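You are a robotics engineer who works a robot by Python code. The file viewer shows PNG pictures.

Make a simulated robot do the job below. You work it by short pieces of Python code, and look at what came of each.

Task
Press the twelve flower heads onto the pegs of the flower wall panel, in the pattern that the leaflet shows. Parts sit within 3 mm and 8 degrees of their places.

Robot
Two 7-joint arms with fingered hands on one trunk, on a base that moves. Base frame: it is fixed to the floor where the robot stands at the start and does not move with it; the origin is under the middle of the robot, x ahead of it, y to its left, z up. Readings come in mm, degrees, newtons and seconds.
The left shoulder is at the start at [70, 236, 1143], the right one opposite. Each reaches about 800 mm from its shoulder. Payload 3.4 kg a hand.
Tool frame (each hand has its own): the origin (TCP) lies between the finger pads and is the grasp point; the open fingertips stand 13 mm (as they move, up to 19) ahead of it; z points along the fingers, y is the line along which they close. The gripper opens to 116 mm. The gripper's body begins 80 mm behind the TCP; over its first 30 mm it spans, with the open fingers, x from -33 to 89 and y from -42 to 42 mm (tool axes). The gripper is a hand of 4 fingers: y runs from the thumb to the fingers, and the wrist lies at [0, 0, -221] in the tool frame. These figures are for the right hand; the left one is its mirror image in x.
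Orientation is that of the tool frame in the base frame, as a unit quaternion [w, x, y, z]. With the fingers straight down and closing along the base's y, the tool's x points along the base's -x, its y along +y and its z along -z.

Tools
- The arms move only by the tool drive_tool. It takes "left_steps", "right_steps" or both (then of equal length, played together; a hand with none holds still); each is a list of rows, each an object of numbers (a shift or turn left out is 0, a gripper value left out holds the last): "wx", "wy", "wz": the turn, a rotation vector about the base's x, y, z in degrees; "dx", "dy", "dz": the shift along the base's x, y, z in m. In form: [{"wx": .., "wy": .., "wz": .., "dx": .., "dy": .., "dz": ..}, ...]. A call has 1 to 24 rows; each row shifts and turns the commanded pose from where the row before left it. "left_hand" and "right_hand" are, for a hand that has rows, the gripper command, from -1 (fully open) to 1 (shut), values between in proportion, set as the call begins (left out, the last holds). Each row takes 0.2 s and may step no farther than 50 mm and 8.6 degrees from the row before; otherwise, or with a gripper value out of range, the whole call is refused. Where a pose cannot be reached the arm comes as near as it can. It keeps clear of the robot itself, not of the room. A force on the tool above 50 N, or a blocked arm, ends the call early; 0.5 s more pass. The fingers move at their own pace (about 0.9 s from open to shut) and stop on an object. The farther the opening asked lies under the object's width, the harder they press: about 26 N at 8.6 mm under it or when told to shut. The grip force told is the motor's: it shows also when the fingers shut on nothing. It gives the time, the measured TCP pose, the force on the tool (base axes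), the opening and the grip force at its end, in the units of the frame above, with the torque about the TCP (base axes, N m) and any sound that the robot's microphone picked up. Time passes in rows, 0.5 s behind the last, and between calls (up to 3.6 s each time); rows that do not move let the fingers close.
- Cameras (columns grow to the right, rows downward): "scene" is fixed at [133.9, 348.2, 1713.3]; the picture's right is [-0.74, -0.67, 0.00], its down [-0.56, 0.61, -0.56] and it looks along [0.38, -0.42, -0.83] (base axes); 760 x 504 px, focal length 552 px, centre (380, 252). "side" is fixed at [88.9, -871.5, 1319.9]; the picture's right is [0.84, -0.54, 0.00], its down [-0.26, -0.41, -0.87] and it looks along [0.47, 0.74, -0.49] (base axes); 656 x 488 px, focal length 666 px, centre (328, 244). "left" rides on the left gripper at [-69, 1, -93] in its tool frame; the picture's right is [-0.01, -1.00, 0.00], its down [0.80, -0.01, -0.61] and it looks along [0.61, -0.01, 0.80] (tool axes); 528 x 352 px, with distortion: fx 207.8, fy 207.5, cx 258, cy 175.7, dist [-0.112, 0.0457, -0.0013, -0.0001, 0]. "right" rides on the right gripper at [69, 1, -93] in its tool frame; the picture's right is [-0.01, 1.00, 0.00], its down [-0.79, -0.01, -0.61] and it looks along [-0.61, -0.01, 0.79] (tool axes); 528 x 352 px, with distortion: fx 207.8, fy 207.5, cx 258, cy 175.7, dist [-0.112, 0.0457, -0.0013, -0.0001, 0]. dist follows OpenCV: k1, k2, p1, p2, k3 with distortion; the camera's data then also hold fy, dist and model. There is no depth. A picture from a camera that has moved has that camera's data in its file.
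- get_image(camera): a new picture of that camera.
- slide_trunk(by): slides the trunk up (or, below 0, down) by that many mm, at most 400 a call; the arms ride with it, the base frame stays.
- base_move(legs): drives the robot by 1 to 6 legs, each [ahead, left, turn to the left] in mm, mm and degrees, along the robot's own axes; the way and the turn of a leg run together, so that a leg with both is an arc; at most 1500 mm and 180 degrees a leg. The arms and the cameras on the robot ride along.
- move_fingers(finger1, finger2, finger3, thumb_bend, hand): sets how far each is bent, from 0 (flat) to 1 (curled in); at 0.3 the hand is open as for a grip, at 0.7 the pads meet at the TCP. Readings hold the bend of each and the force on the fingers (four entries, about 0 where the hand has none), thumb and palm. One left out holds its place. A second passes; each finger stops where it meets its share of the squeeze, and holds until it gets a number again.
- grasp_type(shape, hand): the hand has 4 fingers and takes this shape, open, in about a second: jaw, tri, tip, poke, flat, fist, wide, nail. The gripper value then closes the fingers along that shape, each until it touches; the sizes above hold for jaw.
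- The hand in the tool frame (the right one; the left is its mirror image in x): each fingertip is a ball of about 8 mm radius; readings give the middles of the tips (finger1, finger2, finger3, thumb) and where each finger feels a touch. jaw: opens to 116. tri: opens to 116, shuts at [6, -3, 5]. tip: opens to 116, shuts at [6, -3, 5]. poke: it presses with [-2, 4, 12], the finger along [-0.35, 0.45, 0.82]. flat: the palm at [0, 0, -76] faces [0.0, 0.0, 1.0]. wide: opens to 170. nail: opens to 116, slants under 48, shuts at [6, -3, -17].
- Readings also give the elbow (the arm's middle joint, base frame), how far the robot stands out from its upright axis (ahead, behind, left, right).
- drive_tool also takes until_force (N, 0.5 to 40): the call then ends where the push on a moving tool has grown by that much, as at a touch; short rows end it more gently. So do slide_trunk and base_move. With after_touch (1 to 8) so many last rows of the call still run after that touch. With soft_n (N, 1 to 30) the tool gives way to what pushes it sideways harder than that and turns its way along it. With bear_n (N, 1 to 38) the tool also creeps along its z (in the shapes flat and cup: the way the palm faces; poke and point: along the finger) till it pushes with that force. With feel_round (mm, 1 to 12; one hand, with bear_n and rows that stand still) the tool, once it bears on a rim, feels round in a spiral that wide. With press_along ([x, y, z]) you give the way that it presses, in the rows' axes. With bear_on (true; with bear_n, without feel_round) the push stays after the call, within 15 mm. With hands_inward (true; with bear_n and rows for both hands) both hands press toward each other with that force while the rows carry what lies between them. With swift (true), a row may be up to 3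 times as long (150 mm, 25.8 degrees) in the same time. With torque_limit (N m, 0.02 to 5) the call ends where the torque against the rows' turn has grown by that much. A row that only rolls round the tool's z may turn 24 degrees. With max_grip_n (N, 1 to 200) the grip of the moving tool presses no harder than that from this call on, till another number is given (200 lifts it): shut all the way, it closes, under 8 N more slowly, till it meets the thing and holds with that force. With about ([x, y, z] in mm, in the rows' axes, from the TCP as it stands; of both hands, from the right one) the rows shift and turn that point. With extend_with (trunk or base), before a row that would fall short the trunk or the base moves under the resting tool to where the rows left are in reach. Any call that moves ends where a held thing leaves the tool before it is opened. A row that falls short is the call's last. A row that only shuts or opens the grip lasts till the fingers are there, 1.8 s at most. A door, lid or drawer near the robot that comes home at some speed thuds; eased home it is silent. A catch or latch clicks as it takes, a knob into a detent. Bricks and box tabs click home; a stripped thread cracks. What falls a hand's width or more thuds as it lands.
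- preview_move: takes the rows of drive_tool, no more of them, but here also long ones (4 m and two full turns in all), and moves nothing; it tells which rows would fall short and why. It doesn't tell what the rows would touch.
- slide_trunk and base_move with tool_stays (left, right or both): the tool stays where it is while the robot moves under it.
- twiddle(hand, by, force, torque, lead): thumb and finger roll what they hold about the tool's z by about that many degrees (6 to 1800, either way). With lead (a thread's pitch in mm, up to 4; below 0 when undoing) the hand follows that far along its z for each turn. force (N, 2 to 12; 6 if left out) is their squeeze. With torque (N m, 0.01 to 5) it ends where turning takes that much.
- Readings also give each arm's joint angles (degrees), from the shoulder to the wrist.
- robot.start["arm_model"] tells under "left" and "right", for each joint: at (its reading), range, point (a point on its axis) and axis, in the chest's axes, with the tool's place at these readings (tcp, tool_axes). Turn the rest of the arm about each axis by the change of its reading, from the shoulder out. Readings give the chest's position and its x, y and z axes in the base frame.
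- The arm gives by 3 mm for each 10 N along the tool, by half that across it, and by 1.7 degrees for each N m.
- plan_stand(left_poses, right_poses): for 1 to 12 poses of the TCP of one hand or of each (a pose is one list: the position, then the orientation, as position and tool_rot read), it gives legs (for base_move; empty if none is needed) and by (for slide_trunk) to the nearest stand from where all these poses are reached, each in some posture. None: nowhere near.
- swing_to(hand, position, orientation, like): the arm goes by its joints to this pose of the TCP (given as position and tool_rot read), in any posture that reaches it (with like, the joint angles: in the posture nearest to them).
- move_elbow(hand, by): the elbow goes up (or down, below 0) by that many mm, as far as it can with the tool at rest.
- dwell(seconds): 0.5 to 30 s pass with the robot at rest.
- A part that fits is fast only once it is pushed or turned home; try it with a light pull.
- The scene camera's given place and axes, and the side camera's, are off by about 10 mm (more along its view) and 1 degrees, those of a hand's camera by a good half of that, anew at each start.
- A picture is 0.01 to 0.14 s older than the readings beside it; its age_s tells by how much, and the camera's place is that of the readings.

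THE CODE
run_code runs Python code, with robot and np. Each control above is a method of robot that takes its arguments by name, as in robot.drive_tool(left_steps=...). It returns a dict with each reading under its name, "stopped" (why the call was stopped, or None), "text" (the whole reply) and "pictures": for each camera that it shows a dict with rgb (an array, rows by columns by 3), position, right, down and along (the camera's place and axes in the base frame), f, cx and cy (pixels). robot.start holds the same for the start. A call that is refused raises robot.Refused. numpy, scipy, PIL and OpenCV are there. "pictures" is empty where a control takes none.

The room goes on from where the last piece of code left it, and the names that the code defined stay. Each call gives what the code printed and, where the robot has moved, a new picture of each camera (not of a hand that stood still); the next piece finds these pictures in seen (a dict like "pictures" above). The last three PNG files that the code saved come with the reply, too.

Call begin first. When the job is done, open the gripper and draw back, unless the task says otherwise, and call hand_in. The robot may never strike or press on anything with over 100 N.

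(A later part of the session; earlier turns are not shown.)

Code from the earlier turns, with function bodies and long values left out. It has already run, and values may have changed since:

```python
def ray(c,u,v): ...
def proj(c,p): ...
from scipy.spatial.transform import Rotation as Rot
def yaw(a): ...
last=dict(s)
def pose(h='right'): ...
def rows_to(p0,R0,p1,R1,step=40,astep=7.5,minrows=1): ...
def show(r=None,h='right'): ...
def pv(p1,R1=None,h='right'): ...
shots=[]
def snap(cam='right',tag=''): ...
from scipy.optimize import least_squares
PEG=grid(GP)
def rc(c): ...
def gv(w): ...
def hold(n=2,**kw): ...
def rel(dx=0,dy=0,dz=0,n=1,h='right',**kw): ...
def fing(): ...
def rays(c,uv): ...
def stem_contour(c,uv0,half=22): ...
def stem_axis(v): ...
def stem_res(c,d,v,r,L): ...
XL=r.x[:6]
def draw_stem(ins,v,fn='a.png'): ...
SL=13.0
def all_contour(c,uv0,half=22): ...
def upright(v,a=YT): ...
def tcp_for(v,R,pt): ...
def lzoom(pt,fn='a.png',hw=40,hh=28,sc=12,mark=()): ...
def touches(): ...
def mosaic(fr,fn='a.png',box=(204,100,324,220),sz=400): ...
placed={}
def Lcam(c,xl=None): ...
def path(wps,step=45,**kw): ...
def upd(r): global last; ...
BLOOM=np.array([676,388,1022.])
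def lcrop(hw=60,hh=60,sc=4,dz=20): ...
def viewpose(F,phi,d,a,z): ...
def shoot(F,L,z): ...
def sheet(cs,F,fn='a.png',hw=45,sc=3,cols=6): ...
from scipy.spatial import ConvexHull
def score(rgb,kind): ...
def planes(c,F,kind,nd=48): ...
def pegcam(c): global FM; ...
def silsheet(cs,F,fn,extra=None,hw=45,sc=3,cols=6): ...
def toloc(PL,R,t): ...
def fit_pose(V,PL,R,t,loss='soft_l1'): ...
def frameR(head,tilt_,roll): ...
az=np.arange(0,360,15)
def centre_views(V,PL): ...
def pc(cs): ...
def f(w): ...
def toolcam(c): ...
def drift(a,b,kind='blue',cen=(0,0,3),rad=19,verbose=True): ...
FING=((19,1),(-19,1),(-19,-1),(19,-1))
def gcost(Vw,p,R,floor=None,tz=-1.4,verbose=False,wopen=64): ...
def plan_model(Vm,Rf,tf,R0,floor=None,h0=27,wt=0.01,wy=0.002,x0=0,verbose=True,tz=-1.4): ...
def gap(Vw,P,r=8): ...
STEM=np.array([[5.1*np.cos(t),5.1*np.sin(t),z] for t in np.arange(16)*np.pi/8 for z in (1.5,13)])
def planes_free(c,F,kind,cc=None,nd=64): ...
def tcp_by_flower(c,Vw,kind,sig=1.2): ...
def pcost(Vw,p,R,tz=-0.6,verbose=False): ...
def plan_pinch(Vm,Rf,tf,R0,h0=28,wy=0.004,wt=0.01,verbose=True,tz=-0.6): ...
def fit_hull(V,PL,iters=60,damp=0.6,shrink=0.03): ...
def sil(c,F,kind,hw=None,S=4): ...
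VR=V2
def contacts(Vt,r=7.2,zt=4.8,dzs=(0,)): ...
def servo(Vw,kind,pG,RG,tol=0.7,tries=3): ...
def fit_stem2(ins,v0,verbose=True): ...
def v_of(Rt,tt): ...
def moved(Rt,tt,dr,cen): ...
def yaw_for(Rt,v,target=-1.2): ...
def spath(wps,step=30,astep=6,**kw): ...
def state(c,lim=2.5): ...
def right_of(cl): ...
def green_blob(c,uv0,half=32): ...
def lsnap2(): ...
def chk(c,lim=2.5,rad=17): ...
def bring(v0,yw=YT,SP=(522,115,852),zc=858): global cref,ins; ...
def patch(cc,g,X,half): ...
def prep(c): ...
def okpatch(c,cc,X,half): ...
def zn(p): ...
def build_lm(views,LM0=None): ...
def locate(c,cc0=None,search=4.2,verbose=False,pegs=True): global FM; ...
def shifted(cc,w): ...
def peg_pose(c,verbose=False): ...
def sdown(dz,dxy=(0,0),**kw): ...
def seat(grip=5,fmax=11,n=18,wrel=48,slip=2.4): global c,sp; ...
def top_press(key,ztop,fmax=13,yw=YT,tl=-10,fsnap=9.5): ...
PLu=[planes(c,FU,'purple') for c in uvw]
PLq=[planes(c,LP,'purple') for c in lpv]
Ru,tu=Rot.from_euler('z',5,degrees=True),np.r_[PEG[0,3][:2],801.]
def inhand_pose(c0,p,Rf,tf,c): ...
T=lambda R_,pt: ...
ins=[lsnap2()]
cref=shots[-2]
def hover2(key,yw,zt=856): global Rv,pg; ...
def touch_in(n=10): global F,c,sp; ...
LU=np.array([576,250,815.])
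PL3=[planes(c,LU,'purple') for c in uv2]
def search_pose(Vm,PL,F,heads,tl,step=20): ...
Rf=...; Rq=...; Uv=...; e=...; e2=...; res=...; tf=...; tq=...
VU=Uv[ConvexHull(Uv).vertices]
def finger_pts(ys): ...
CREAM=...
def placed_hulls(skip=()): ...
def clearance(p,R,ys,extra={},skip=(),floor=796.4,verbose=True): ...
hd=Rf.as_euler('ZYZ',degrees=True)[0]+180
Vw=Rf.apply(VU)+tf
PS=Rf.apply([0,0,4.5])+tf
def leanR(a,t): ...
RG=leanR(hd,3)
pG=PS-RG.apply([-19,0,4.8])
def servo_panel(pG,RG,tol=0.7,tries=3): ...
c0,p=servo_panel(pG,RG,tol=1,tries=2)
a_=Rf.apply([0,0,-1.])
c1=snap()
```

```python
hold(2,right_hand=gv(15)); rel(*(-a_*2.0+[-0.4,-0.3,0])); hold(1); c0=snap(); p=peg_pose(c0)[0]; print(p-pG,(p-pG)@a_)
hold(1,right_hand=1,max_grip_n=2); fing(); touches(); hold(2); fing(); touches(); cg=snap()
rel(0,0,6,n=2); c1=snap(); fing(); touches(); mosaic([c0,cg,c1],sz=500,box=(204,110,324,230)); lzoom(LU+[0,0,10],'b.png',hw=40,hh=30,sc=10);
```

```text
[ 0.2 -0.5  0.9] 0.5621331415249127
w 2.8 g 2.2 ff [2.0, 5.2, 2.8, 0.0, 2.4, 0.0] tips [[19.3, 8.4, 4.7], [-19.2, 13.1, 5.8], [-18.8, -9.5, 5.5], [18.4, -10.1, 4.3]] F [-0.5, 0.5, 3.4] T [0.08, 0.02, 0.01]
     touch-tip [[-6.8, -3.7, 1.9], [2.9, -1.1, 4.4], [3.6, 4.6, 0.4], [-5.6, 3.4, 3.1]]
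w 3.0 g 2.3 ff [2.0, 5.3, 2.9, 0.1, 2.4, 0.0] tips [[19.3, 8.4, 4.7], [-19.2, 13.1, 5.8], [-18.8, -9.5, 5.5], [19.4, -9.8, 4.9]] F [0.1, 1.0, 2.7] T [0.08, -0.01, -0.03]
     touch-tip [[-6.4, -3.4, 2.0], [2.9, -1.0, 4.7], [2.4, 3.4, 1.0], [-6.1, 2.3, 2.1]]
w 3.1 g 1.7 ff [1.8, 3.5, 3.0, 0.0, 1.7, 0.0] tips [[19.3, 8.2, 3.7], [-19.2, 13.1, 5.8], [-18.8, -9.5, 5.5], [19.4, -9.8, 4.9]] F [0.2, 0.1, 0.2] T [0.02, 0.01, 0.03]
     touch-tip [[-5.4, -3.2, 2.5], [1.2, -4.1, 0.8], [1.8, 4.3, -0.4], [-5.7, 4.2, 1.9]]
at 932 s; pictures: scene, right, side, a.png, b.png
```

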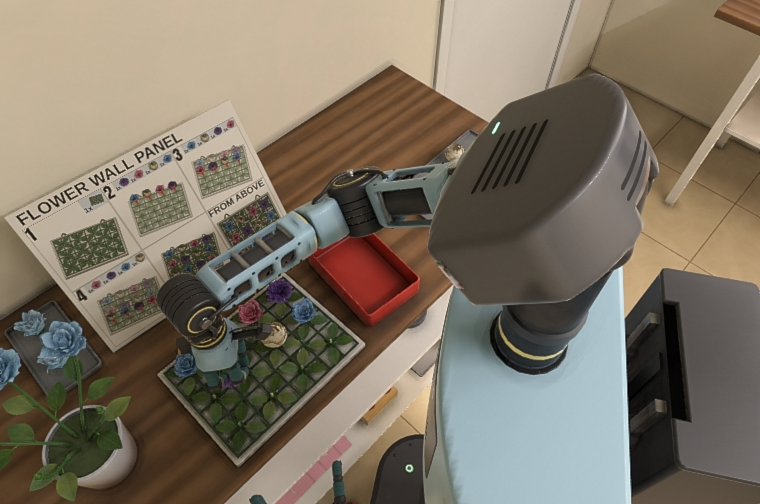

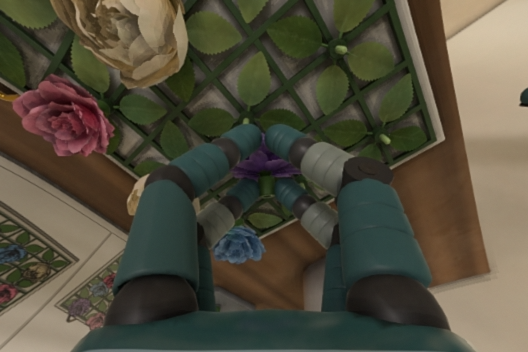

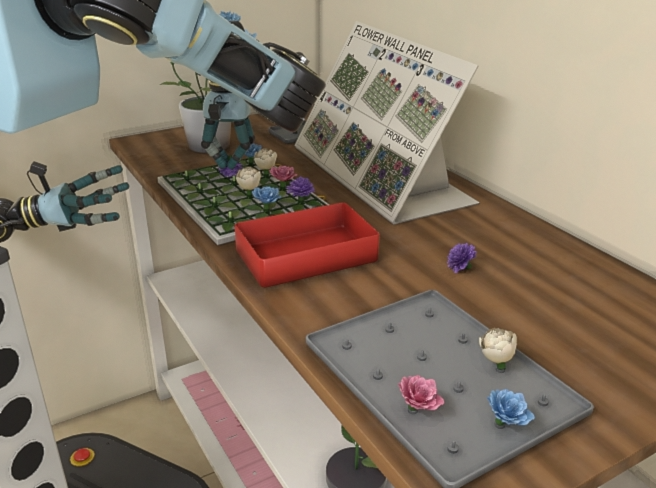

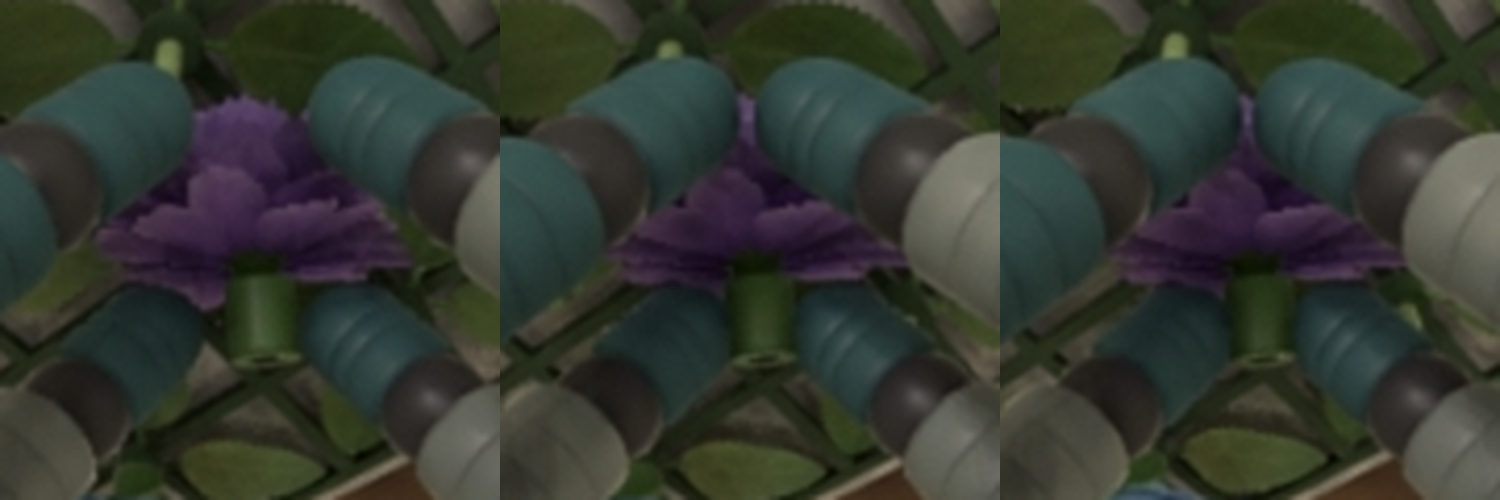

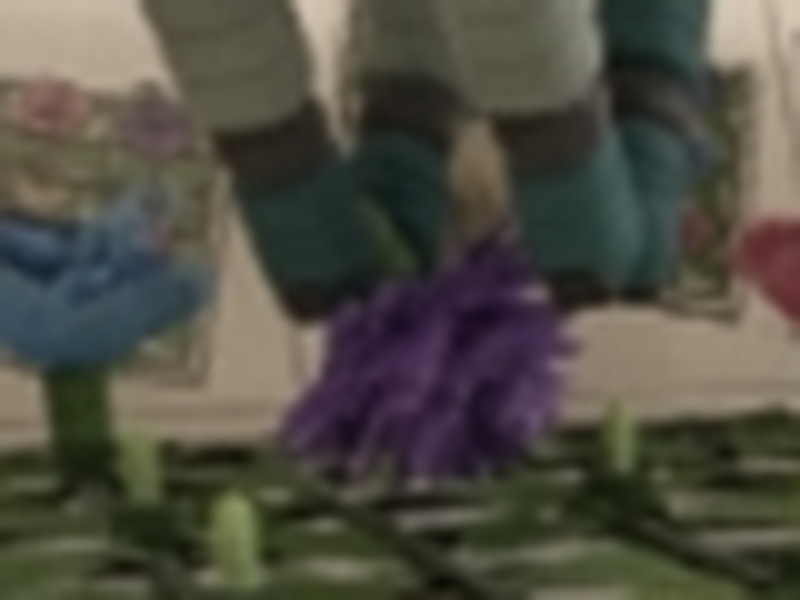

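```python
PIN=np.array([-19,1.8,5.]); p1,R1,_=peg_pose(c1)
Rt=RG.inv()*Rf; tt=PIN-Rt.apply([0,0,4.5]); Vt=Rt.apply(VU)+tt
def at(R,pt): return (np.array(pt,float)-R.apply(PIN)-[2.8,0.5,0],R)
def low(R): return (R.apply(Vt-PIN))[:,2].min()
ps=p1+R1.apply(PIN)
spath([at(RG,ps+[0,0,15]),at(RG,[535,257,850]),at(leanR(120,3),[530,257,850]),at(leanR(190,5),[525,257,850])],step=20,astep=8); c2=snap(); fing(); touches()
RF=leanR(190,72); print('low',low(RF),(RF*Rt).as_euler('ZYZ',degrees=True)); zf=796.4-low(RF)
r=robot.preview_move(right_steps=rows_to(*pose(),*at(RF,[522,255,zf+4]))); print(r['text'][:300]); assert 'every row is in reach' in r['text']
spath([at(leanR(190,35),[523,256,845]),at(RF,[522,255,zf+14])],step=15,astep=7); c3=snap(); fing(); touches()
mosaic([c1,c2,c3],sz=500,box=(204,110,324,230)); show()
```

```text
w 3.0 g 1.9 ff [1.4, 3.1, 3.1, 0.0, 1.5, 0.0] tips [[18.9, 7.4, 4.0], [-19.2, 13.1, 5.8], [-18.8, -9.5, 5.5], [19.2, -8.0, 4.1]] F [-0.9, 0.1, -0.8] T [-0.01, -0.02, 0.04]
     touch-tip [[-5.4, -4.1, 2.0], [1.1, -5.3, -0.4], [1.5, 3.8, 0.0], [-6.4, 2.4, 2.0]]
low -19.501945664435826 [  10.    71.1 -126.2]
every row is in reach
right fingertips at the last pose, as now bent (base frame): [[530.0, 251.0, 857.0], [521.0, 243.0, 821.0], [517.0, 266.0, 821.0], [529.0, 266.0, 857.0]]
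w 3.0 g 1.6 ff [1.3, 2.6, 2.8, 0.1, 0.0, 0.0] tips [[18.9, 7.4, 4.0], [-19.2, 13.1, 5.8], [-18.8, -9.5, 5.5], [18.9, -7.9, 3.2]] F [0.5, 0.5, -0.5] T [-0.02, -0.02, 0.01]
     touch-tip [[-4.3, -4.9, 1.1], [-1.2, -5.5, -0.9], [0.7, 5.6, -0.3], None]
right t 939.6 p [518.  257.4 850.6] rot [ 100.9    8.4 -138.6] F [0.5, 0.5, -0.5] T [-0.02, -0.02, 0.01] w 3.0 g 1.6 stop None
at 940 s; pictures: scene, right, side, a.png
```

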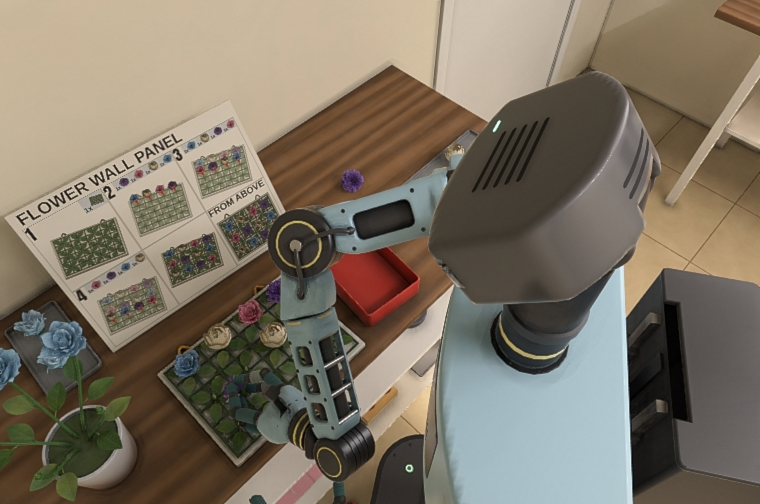

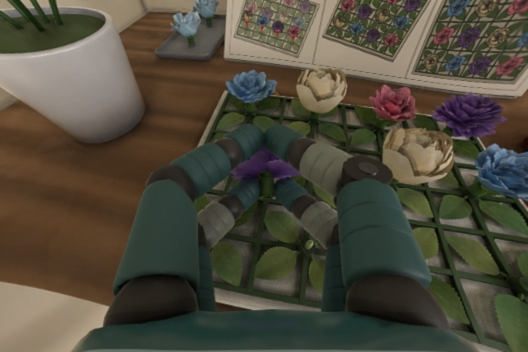

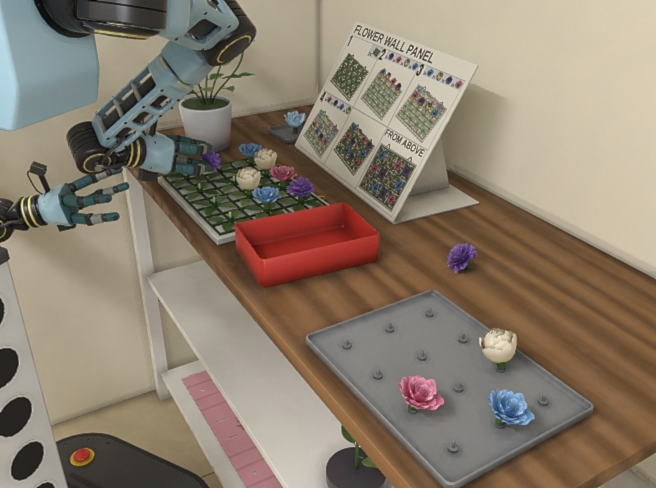

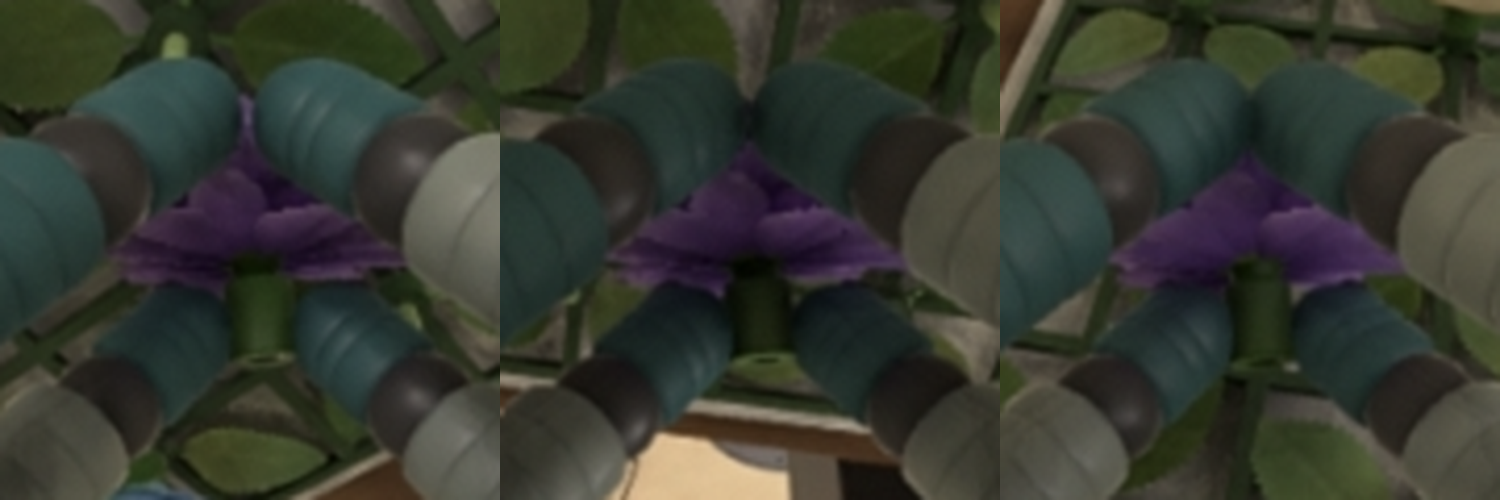

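```python
c=snap(); p,R_,n=peg_pose(c,True); print(p+R_.apply(PIN),zf)
clearance(p-[0,0,15],R_,[16]*4)
rel(0,0,-9,n=3,until_force=2)
for it in range(8):
    upd(robot.drive_tool(right_steps=[dict(dz=-0.0012),{},{}])); F=np.array(last['right_mean force']); c=snap(); p,R_,n=peg_pose(c); z=(p+R_.apply(PIN))[2]; print(round(z,1),F.round(1),last['right_finger forces'][:5])
    if F[2]>0.8 or z<zf-2.5: break
hold(3,right_hand=gv(16)); c4=snap()
rel(-14,0,2,n=7); c5=snap(); rel(-20,0,14,n=5); c6=snap(); mosaic([c4,c5,c6],sz=500,box=(184,80,344,240))
```

```text
lm 8 pegs 1 w [4.16, 1.51, -0.37, 0.01, -0.09, -0.71] med 0.36
[521.6 255.2 830.7] 815.9019456644359
  clear {('peg', 2, 0): 4.1, ('peg', 2, 1): 2.2, 'floor': 11.0}
821.1 [ 0.2  0.5 -0.3] [1.3, 2.5, 2.9, 0.1, 0.0]
819.5 [0.1 0.4 0.4] [1.3, 2.5, 3.0, 0.0, 0.0]
818.4 [-0.1 -0.2  0.1] [1.6, 2.5, 2.9, 0.0, 0.0]
817.6 [-0.8 -0.7  2.5] [2.6, 2.6, 2.9, 0.0, 2.2]
at 949 s; pictures: scene, right, side, a.png
```

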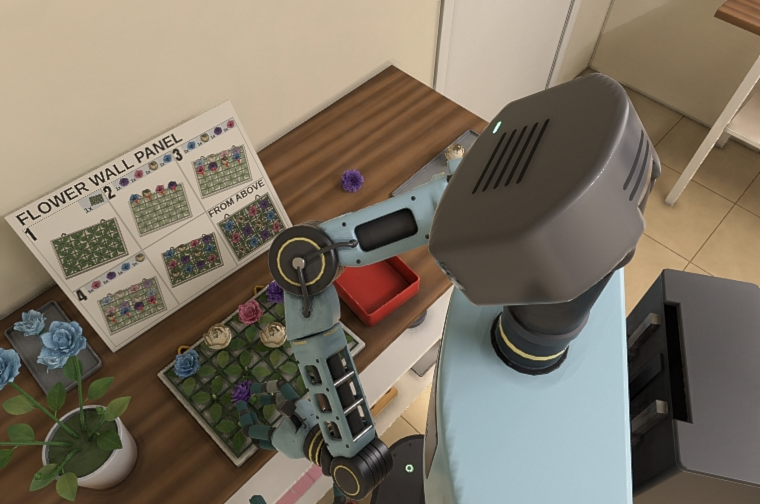

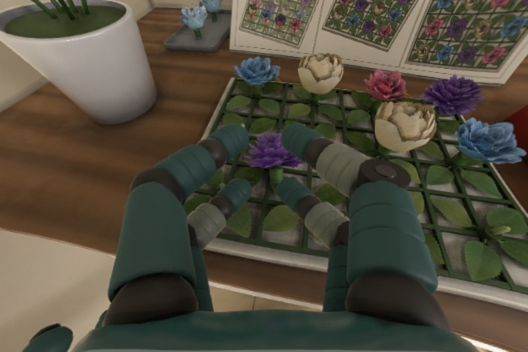

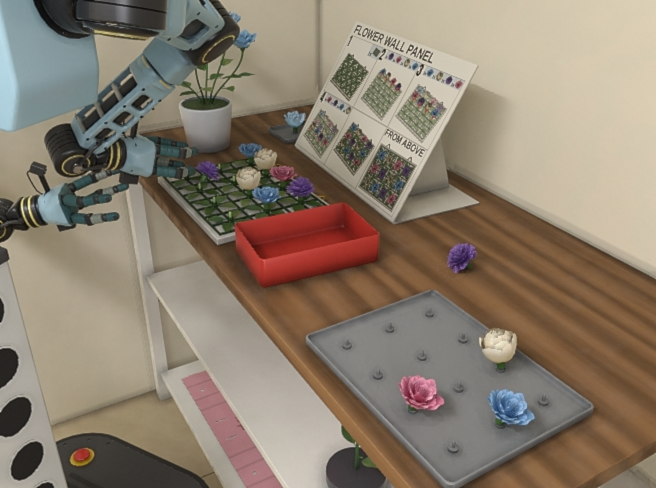

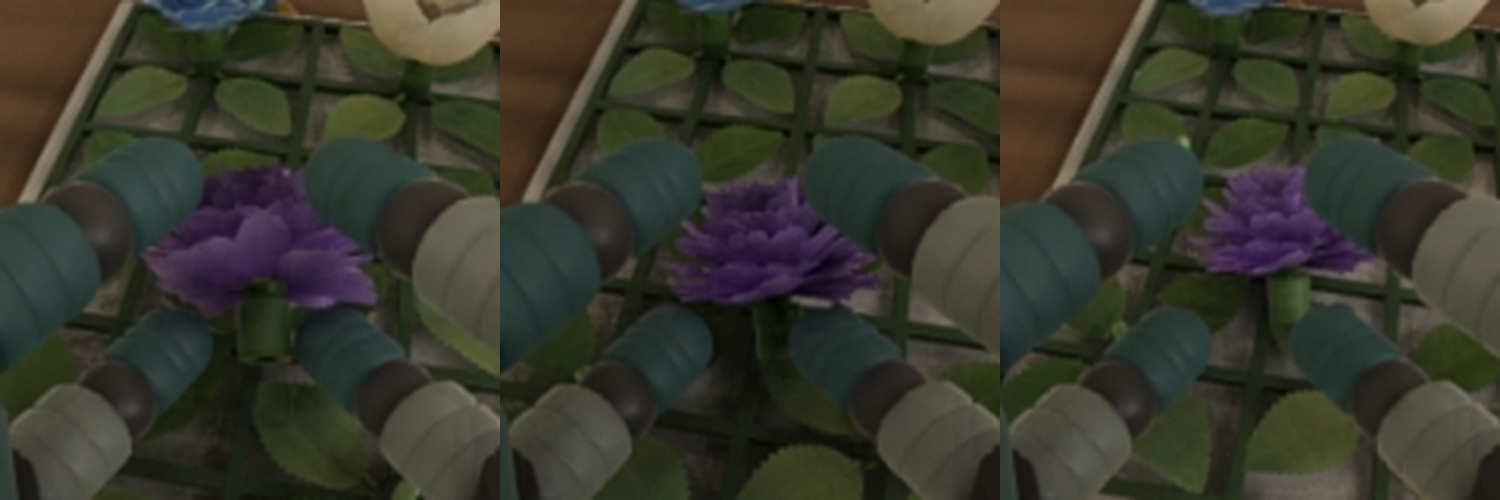

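```python
p,R=pose(); path([(p+[-5,0,35],R),([505,250,890],leanR(180,30)),([520,250,888],yaw(160))],right_hand=-1)
LU=np.array([528,252,814.])
uv3=shoot(LU,[(160,80,155),(95,140,95),(90,60,90),(45,80,45),(5,70,12),(-10,120,10)],885)
for c in uv3: c['cc']=locate(c)[0]
PL4=[planes(c,LU,'purple') for c in uv3]
Rf,tf,e=search_pose(VU,PL4,LU,(0,),42); print(tf,Rf.apply([0,0,21])+tf,(Rf.apply(VU)+tf)[:,2].min(),(Rf.apply(STEM)+tf)[:,2].min())
silsheet(uv3,LU,'b.png',[(Rf.apply(VU)+tf,(255,0,0)),(Rf.apply(STEM)+tf,(255,255,255))],cols=3,sc=5,hw=50)
```

```text
[(0.94, [15.0, 42.0, -119.0]), (0.95, [3.0, 44.0, 38.0]), (0.96, [8.0, 40.0, -29.0]), (0.98, [4.0, 47.0, 70.0])]
[515.9 250.2 800.8] [529.6 253.9 816.3] 798.6801737659817 798.452889385855
at 963 s; pictures: scene, right, side, b.png
```

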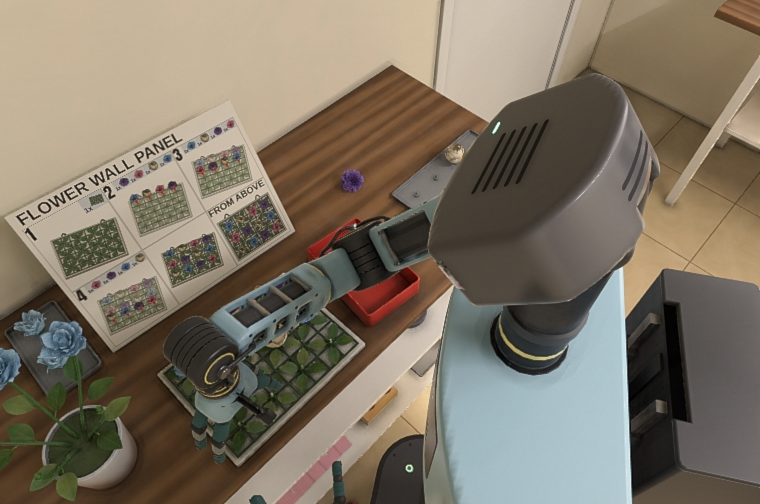

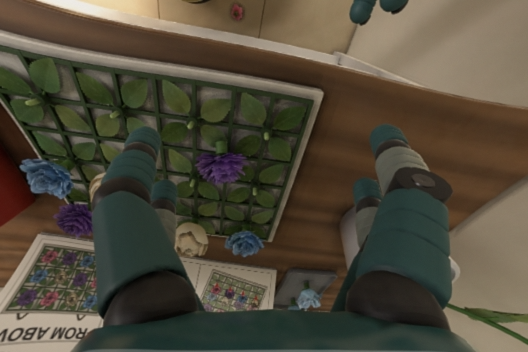

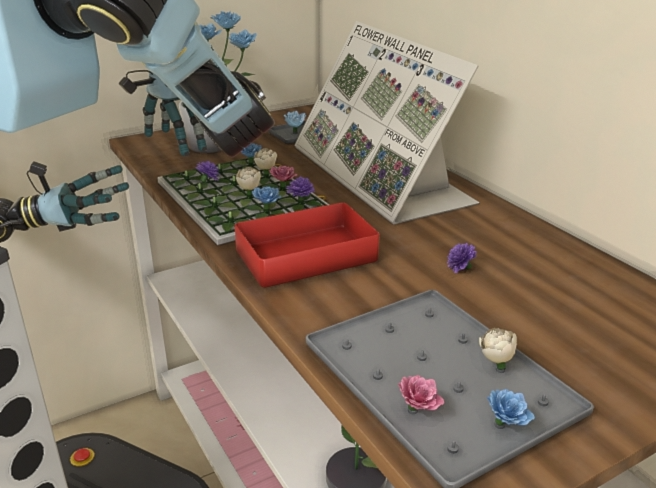

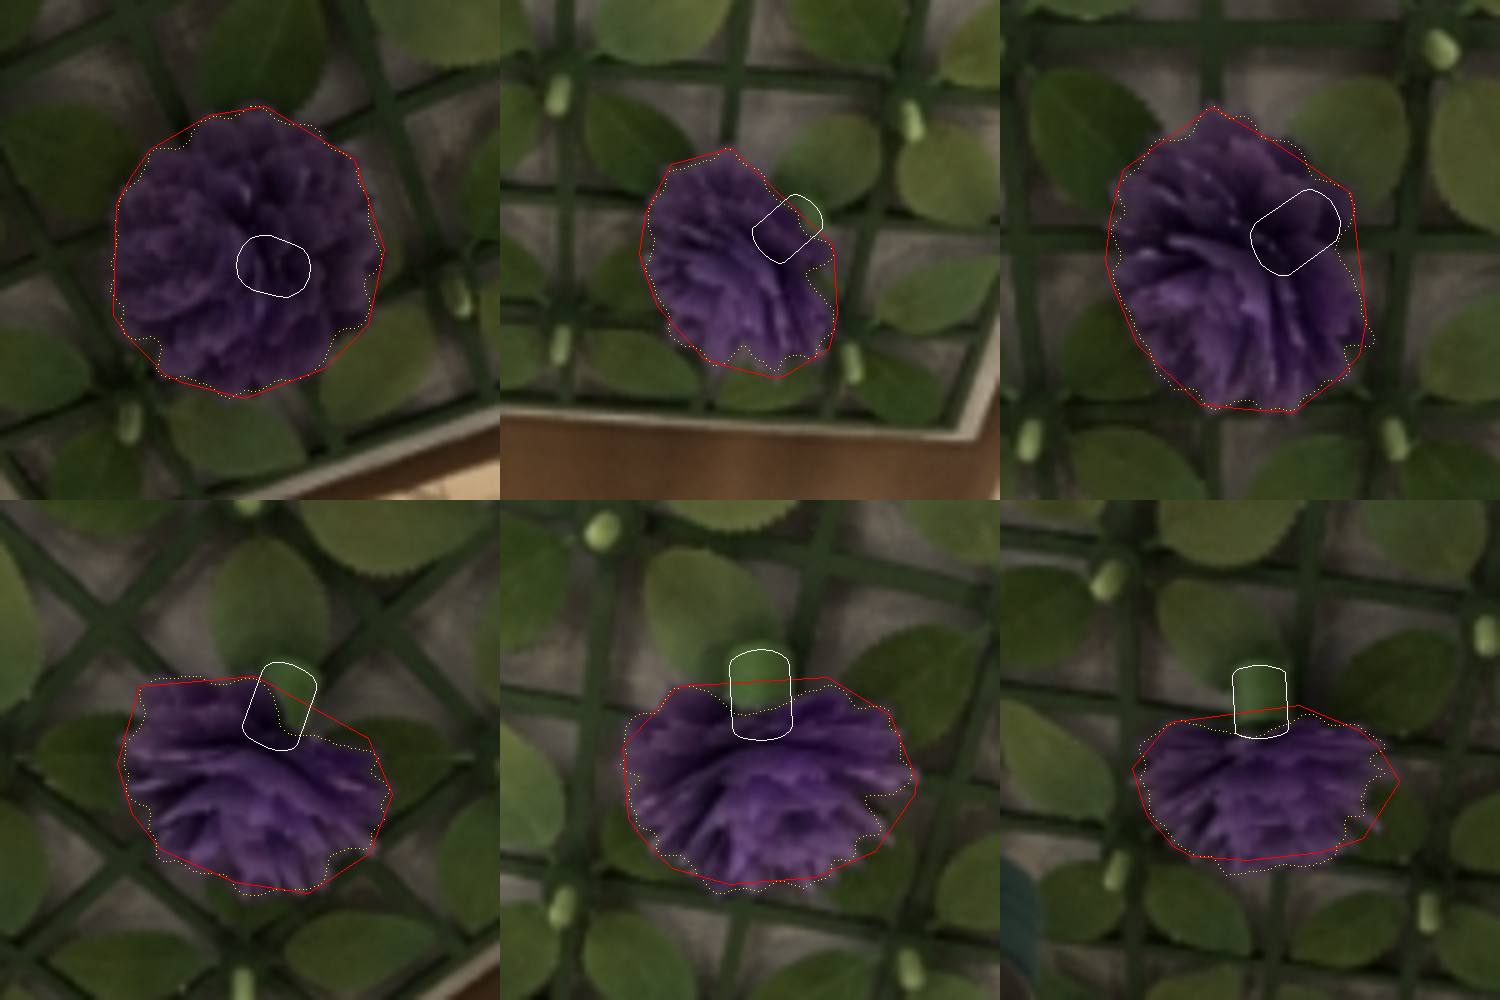

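```python
def fit_lying(V,PL,R,t,floor,wf=3.0,sig=0.8):
    c0=np.array([0,0,25.]); n=len(PL)
    def mk(w):
        R1=Rot.from_rotvec(w[:3]/25)*R; return R1,t+R.apply(c0)+w[3:6]-R1.apply(c0)
    def f(w):
        R1,t1=mk(w); Vw_=R1.apply(V)+t1
        return np.concatenate([(N@(Vw_+w[6+3*i:9+3*i]).T).max(1)-d for i,(N,d) in enumerate(PL)]+[w[6:]/sig*1.5,[wf*(Vw_[:,2].min()-floor),wf*((R1.apply(STEM)+t1)[:,2].min()-floor)]])
    r=least_squares(f,np.zeros(6+3*n),loss='soft_l1',f_scale=0.8); R1,t1=mk(r.x)
    print('rms',np.std(r.fun[:-3*n-2]).round(2),'view offs',r.x[6:].reshape(-1,3).round(1).tolist(),'floor',(r.fun[-2:]/wf).round(1),R1.as_euler('ZYZ',degrees=True),t1); return R1,t1
Rf,tf=fit_lying(VU,PL4,Rf,tf,796.4)
for it in range(3):
    Uv,res=fit_hull(Uv,centre_views(Uv,toloc(PLu,Ru,tu)+toloc(PLq,Rq,tq)+toloc(PL4,Rf,tf)+toloc(PL3,*fit_pose(Uv,PL3,frameR(-128.7,140.1,-126.2),np.array([584,259.4,832.]))[:2])),25)
    VU=Uv[ConvexHull(Uv).vertices]; Rf,tf=fit_lying(VU,PL4,Rf,tf,796.4); Rq,tq=fit_lying(VU,PLq,Rq,tq,780.8)
hd=Rf.as_euler('ZYZ',degrees=True)[0]; Vw=Rf.apply(VU)+tf
silsheet(uv3,LU,'b.png',[(Vw,(255,0,0)),(Rf.apply(STEM)+tf,(255,255,255))],cols=6,sc=3,hw=45)
PP={}
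for dy in (-20,-10,0,10,20):
    print(dy); PP[dy]=plan_pinch(VU,Rf,tf,leanR(hd,38)*Rot.from_euler('z',dy,degrees=True),h0=21,wt=0.02,wy=0.02,tz=-0.3)
```

```text
rms 0.88 view offs [[-1.1, 0.0, 0.1], [-0.3, 0.8, 0.1], [-0.7, 0.1, 0.4], [0.7, 0.3, 0.1], [0.4, -0.7, 0.2], [0.7, -0.6, 0.2]] floor [0.5 0.2] [  16.    41.  -121.3] [516.7 250.5 798.8]
rms 0.51 view offs [[-0.7, 0.1, 0.4], [-0.2, 0.7, 0.1], [-0.5, 0.1, 0.5], [0.5, 0.2, 0.1], [0.2, -0.7, 0.1], [0.5, -0.7, 0.2]] floor [0.4 0.3] [  16.4   41.9 -120.9] [516.3 250.3 798.9]
rms 0.42 view offs [[0.5, 0.7, -1.5], [1.1, 0.3, -0.8], [-0.7, -0.5, 0.3], [0.0, 0.2, 0.4], [-0.7, -0.7, -0.0], [-0.0, -0.1, 1.1]] floor [ 0.1 -0.1] [139.3  40.2   9.8] [ 753.9 -238.8  782.8]
rms 0.46 view offs [[-0.5, 0.1, 0.5], [-0.1, 0.6, 0.1], [-0.4, 0.1, 0.5], [0.4, 0.2, -0.0], [0.1, -0.8, 0.1], [0.5, -0.7, 0.1]] floor [0.1 0.3] [  16.4   42.3 -120.5] [516.1 250.3 799. ]
rms 0.42 view offs [[0.6, 0.7, -1.6], [1.2, 0.3, -0.6], [-0.7, -0.4, 0.3], [0.0, 0.2, 0.4], [-0.6, -0.7, 0.0], [-0.1, -0.1, 1.3]] floor [ 0.3 -0.1] [140.2  40.4   8.8] [ 754.1 -238.6  782.8]
rms 0.44 view offs [[-0.4, 0.1, 0.5], [-0.1, 0.6, 0.0], [-0.4, 0.1, 0.5], [0.3, 0.2, -0.1], [0.1, -0.8, 0.0], [0.5, -0.7, -0.0]] floor [0.1 0.3] [  16.3   42.6 -120.1] [516.  250.3 799. ]
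rms 0.41 view offs [[0.6, 0.7, -1.7], [1.2, 0.3, -0.6], [-0.7, -0.4, 0.3], [0.0, 0.2, 0.4], [-0.5, -0.7, -0.0], [-0.1, -0.2, 1.3]] floor [ 0.2 -0.1] [141.   40.5   8.1] [ 754.2 -238.5  782.9]
-20
y [ 30.4 -30.5] touch [[-0.0, -7.2, 0.1], [-0.4, 7.2, 0.4]] z-2/+2 [0.6 0.4] [-1.3  0.4] x-/+ [-0.4 -0.4] [ 0.2 -0.4] xmax 4.9 cost 2.8
   w [-1.7 -0.7 -0.9  0.5  1.4] stem in tool [-17.8   1.4  26.8] [0.1 0.1 1. ] tips z [822. 810.]
-10
y [ 30.5 -30.3] touch [[-0.3, -7.2, -0.4], [-0.2, 7.2, 0.0]] z-2/+2 [0.8 0.2] [-1.9  0. ] x-/+ [-0.6 -1.3] [0.1 0.1] xmax 3.4 cost 3.0
   w [-0.3 -0.7 -1.5 -2.   3. ] stem in tool [-19.4   2.6  27.3] [0.1 0.1 1. ] tips z [819. 815.]
0
y [ 30.5 -30.4] touch [[-1.0, -7.0, -1.0], [-0.4, 7.2, 0.1]] z-2/+2 [0.6 0.5] [-1.9  0. ] x-/+ [-1.3 -0.6] [-0.6 -0. ] xmax 3.8 cost 5.0
   w [-0.4 -0.2 -2.6 -2.8  3.1] stem in tool [-19.3   2.3  28.4] [0.1 0.1 1. ] tips z [817. 819.]
10
y [ 31.3 -31.2] touch [[-0.2, -7.1, -0.4], [0.0, 7.2, 0.0]] z-2/+2 [1.3 0.1] [-2.1 -0. ] x-/+ [-0.4 -0. ] [0.  0.2] xmax 4.5 cost 2.9
   w [-2.3  1.5 -2.2  1.3  0.1] stem in tool [-17.3  -1.4  28.1] [ 0.1 -0.   1. ] tips z [811. 821.]
20
y [ 31.4 -31.4] touch [[-0.8, -7.1, -0.4], [0.4, 7.2, -0.3]] z-2/+2 [1.2 0.1] [-2.3 -0.4] x-/+ [-1.1  0.3] [-0.7  0.5] xmax 1.5 cost 4.2
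   w [ 0.5  1.6 -1.  -0.7 -1. ] stem in tool [-20.   -2.2  26.9] [ 0.1 -0.1  1. ] tips z [811. 823.]
at 963 s; pictures: b.png
```

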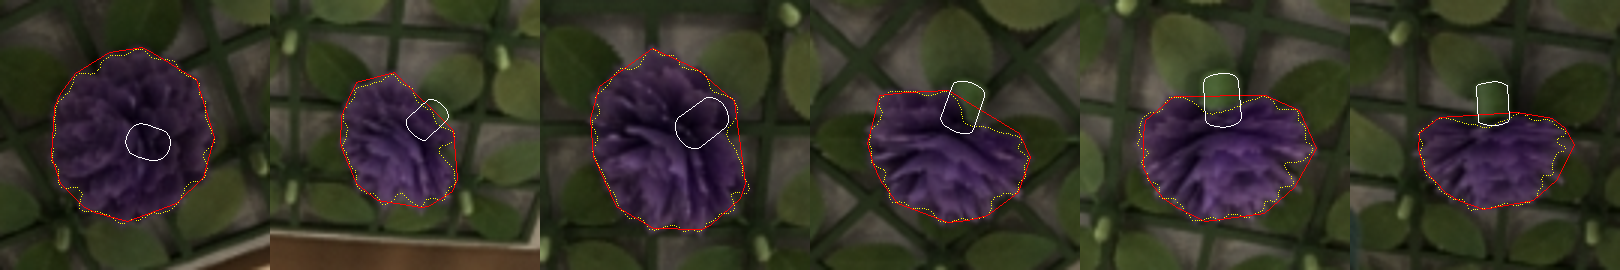

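```python
pG,RG,_=PP[-10]; ax=RG.apply([0,0,1.]); clearance(pG,RG,[36]*4); clearance(pG-ax*25,RG,[36]*4)
path([(pG+[15,0,65],leanR(hd,10)),(pG-ax*30+[0,0,15],RG)],step=25,right_hand=gv(56),max_grip_n=1.3); hold(1); print(last['right_joint angles'])
c,p=servo_panel(pG-ax*22,RG,tol=1.2,tries=2)
def tcp_by_flower2(c,Vw,kind):
    cc=locate(c)[0]; p0=peg_pose(c)[0]; N,d=planes_free(c,Vw.mean(0),kind,cc); h=(N@Vw.T).max(1)
    r=least_squares(lambda w:np.r_[(h-d-N@w),w/0.6*1.5],np.zeros(3),loss='soft_l1',f_scale=0.6)
    d_=dict(cc); d_['position']=cc['position']+r.x; c['cc']=d_; return p0+r.x,r.x,float(np.std(r.fun[:-3]))
def servo(Vw,kind,pG,RG,tol=0.7,tries=3,fn=tcp_by_flower):
    for it in range(tries+1):
        c=snap(); p,s,e=fn(c,Vw,kind); er=pG-p; print('  err',er.round(1),'corr',s.round(1),'fit',round(e,2),'rot',(c['tR']*RG.inv()).as_rotvec(degrees=True).round(1))
        if np.linalg.norm(er)<tol or it==tries: break
        if np.linalg.norm(er)>5:
            rel(*er,n=4,until_force=2.5)
            if last['stopped']: show(); raise RuntimeError('touch')
        else: rel(*(er*0.85))
    return c,p
c0,p=servo(Vw,'purple',pG,RG,fn=tcp_by_flower2)
hold(1,right_hand=1,max_grip_n=1.3); fing(); touches(); hold(3); fing(); touches(); cg=snap()
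CEN=np.array([-19,0,-3.]); drift(c0,cg,cen=CEN); mosaic([c0,cg],sz=500,box=(204,120,324,240))
```

```text
clear {(0, 1): 16.9, ('peg', 1, 1): 7.2, ('peg', 2, 0): 5.7, 'floor': 9.9}
  clear {(0, 1): 18.8, 'floor': 29.8}
[62.2, 0.3, -64.0, 41.0, -101.6, 112.4, 127.3]
   lm 12 pegs 4 w [4.13, 0.74, -1.29, 0.09, -0.01, -0.77] med 0.34
  err [ -8.3  -3.8 -20.5] 16
  err [-1.4 -0.8 -0.1] 14
  err [ 0.2 -0.7  1.2] 15
  err [-11.7  -6.5 -14.5] corr [-0.1 -0.  -1.8] fit 0.37 rot [0.3 0.2 0.2]
  err [ 0.4 -0.3  0.8] corr [-0.   0.  -2.6] fit 0.34 rot [0.3 0.3 0.1]
  err [ 0.4 -0.4  0.8] corr [-0.   0.  -2.2] fit 0.35 rot [0.3 0.3 0.1]
  err [0.2 0.6 0.4] corr [-0.  0. -3.] fit 0.37 rot [0.3 0.3 0.1]
w 12.4 g 1.9 ff [0.0, 1.9, 1.8, 0.0, 0.0, 0.1] tips [[19.4, 8.0, 5.1], [-19.0, 30.1, 4.2], [-18.9, -30.3, 5.3], [18.7, -4.7, 4.4]] F [0.8, 0.0, -0.3] T [-0.01, 0.01, 0.01]
     touch-tip [None, [-0.1, -5.7, 0.3], [-0.9, 5.3, -0.8], None]
w 12.4 g 1.7 ff [0.0, 1.9, 1.7, 0.0, 0.0, 0.0] tips [[19.4, 8.0, 5.1], [-19.0, 30.1, 4.2], [-18.9, -30.3, 5.3], [18.7, -4.7, 4.4]] F [0.1, 0.3, -0.3] T [-0.01, 0.0, -0.02]
     touch-tip [None, [0.7, -6.1, 0.5], [-0.5, 5.8, 0.1], None]
  drift mm [-0.2 -1.3  0.2] deg [0.2 0.3 0.2] res 0.07
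at 975 s; pictures: scene, right, side, a.png
```

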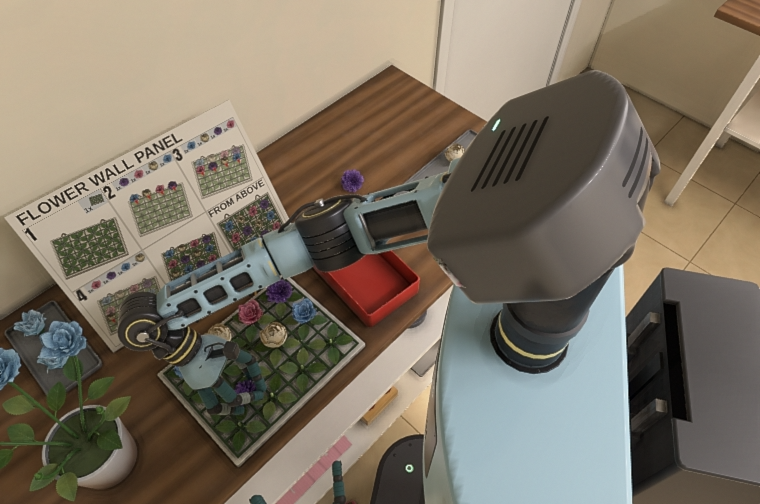

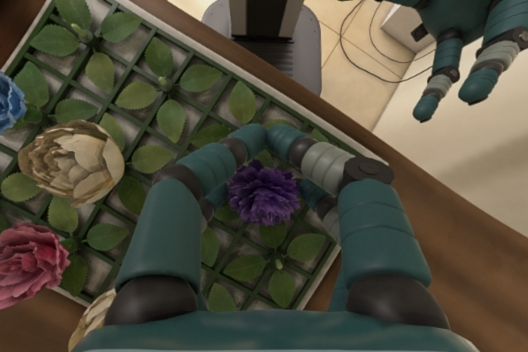

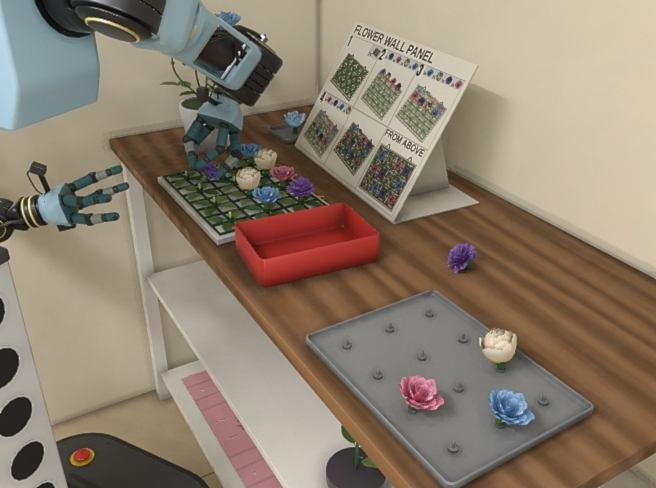

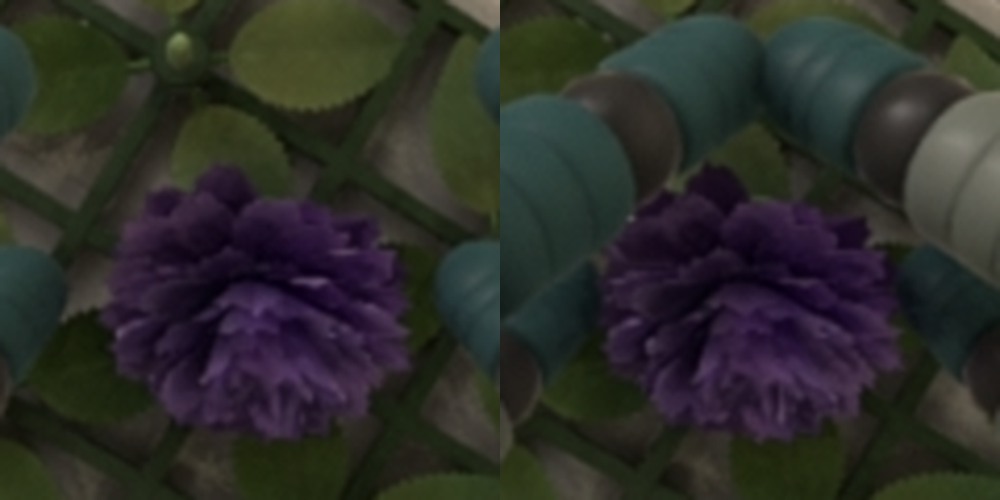

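```python
def wrist_gap(p,R): 
    w=np.array(p)+R.apply([0,0,-221]); return round(float(np.linalg.norm(w-BLOOM)),0)
print('wrist to bloom',wrist_gap(*pose()))
def fit_stem3(ins,v0,wt=0.15,verbose=True):
    """as fit_stem2, with one common sideways error of the left camera"""
    cams=[Lcam(c,XL) for c in ins]; n=len(ins); a0=stem_axis(v0); m0=v0[:3]-5.5*a0
    A=np.eye(3)*0.01;b=m0*0.01; uvs=[]
    for cc in cams:
        uv=green_blob(cc,proj(cc,cc['rp']+cc['rR'].apply(m0)),half=12); uvs.append(uv); o,d=ray(cc,*uv)
        o=cc['rR'].inv().apply(o-cc['rp']); d=cc['rR'].inv().apply(d); M=np.eye(3)-np.outer(d,d); A+=M; b+=M@o
    m=np.linalg.solve(A,b); v=np.r_[m+5.5*a0,v0[3:]]
    if np.linalg.norm(v[:3]-v0[:3])<5: v[2]=v0[2]
    for c,uv in zip(ins,uvs): c['pts']=stem_contour(c,uv+[0,4])
    off=np.zeros(3*n+2); rr=4.9
    for it in range(4):
        ds=[rays(cc,c['pts']) for c,cc in zip(ins,cams)]
        def f(w):
            out=[w[6:-2]/0.4*0.6,w[-2:]/0.8*0.6,[(w[5]-4.87)*10],(w[3:5]-v0[3:5])*wt,(w[:3]-v0[:3])*0.1]
            for i,(cc,d) in enumerate(zip(cams,ds)):
                e=dict(cc); e['rp']=cc['rp']+w[6+3*i:9+3*i]+np.r_[w[-2:],0]
                out.append(stem_res(e,d,w[:5],w[5],SL+4)*2)
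            return np.concatenate(out)
        r=least_squares(f,np.r_[v,rr,off],loss='soft_l1',f_scale=0.6); v,rr,off=r.x[:5],r.x[5],r.x[6:]
        if it==3: break
        for i,(c,cc) in enumerate(zip(ins,cams)):
            e=dict(cc); e['rp']=cc['rp']+off[3*i:3*i+3]+np.r_[off[-2:],0]
            pts=all_contour(c,proj(cc,c['rp']+c['rR'].apply(v[:3]))); d=rays(cc,pts)
            a=stem_res(e,d,v,rr,SL-3.5); c['pts']=pts[np.abs(a)<(1.3,0.8,0.5)[it]]
    if verbose: print('stem',np.round(v,2).tolist(),'model',np.round(v0,1).tolist(),'r',round(rr,2),'n',[len(c['pts']) for c in ins],'off',off.round(1).tolist())
    return v
def three_views(v0,yaws,SP=(520,115,856)):
    global ins,cref
    ins=[]
    for a_ in yaws:
        R_=upright(v0,a_); spath([(tcp_for(v0,R_,SP),R_)],astep=7); hold(1); ins.append(lsnap2()); cref=shots[-2]; chk(cref)
pcur=p.copy()
rel(0,0,14,n=3); c=snap(); chk(c); Rt,tt=inhand_pose(c0,pcur,Rf,tf,c); v0=v_of(Rt,tt); print(v0,yaw_for(Rt,v0))
R1=upright(v0,25); R2=upright(v0,110); spath([(tcp_for(v0,R1,[520,235,850]),R1),(tcp_for(v0,R2,[515,180,858]),R2)]); chk(snap())
three_views(v0,(180,105,32))
Rt,tt=inhand_pose(c0,pcur,Rf,tf,cref); v0=v_of(Rt,tt); v=fit_stem3(ins,v0); draw_stem(ins,v,'a.png')
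```

```text
wrist to bloom 95.0
  drift mm [ 0.1  0.  -0.1] deg [0.2 0.2 0.1] res 0.05
   ff [0.1 1.8 1.7 0. ]     touch-tip [None, [-0.1, -5.7, 1.4], [-0.8, 6.6, -0.2], None]
[-19.7   1.   25.4   4.4   6.3] 133.3492198523399
  drift mm [-0.4 -0.1  0.1] deg [0.4 0.2 0.3] res 0.09
   ff [0.  1.9 1.9 0.1]     touch-tip [None, [0.5, -6.7, 1.7], [-0.3, 6.3, -0.7], None]
   lm 23 pegs 1 w [3.36, -0.21, -0.72, -0.09, -0.11, -0.54] med 0.25
  drift mm [-0.5 -0.1  0. ] deg [ 0.4 -0.1  0.3] res 0.14
   ff [0.1 1.8 1.8 0. ]     touch-tip [None, [0.5, -7.2, 1.4], [-0.4, 6.5, 0.3], None]
   lm 6 pegs 2 w [1.2, 0.45, -0.09, 0.05, -0.0, -0.64] med 0.17
  drift mm [-0.1 -0.1 -0.3] deg [0.1 0.7 0.6] res 0.12
   ff [0.  1.8 1.8 0. ]     touch-tip [None, [0.5, -7.4, 0.9], [0.1, 7.2, -0.1], None]
   lm 10 pegs 2 w [2.16, 2.15, -0.1, 0.06, -0.1, -0.54] med 0.19
  drift mm [-0.4 -0.2 -0.2] deg [-0.   0.7  0.8] res 0.16
   ff [0.1 1.7 1.7 0.1]     touch-tip [None, [0.6, -7.2, 0.9], [-0.3, 6.2, -0.2], None]
stem [-20.76, 1.74, 26.87, 7.02, 8.52] model [-20.1, 1.0, 25.5, 4.8, 6.7] r 4.86 n [42, 42, 43] off [-0.0, -0.0, 0.2, 0.0, 0.0, 0.1, -0.0, -0.0, -0.7, -0.0, -0.1]
at 995 s; pictures: scene, right, side, a.png
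```

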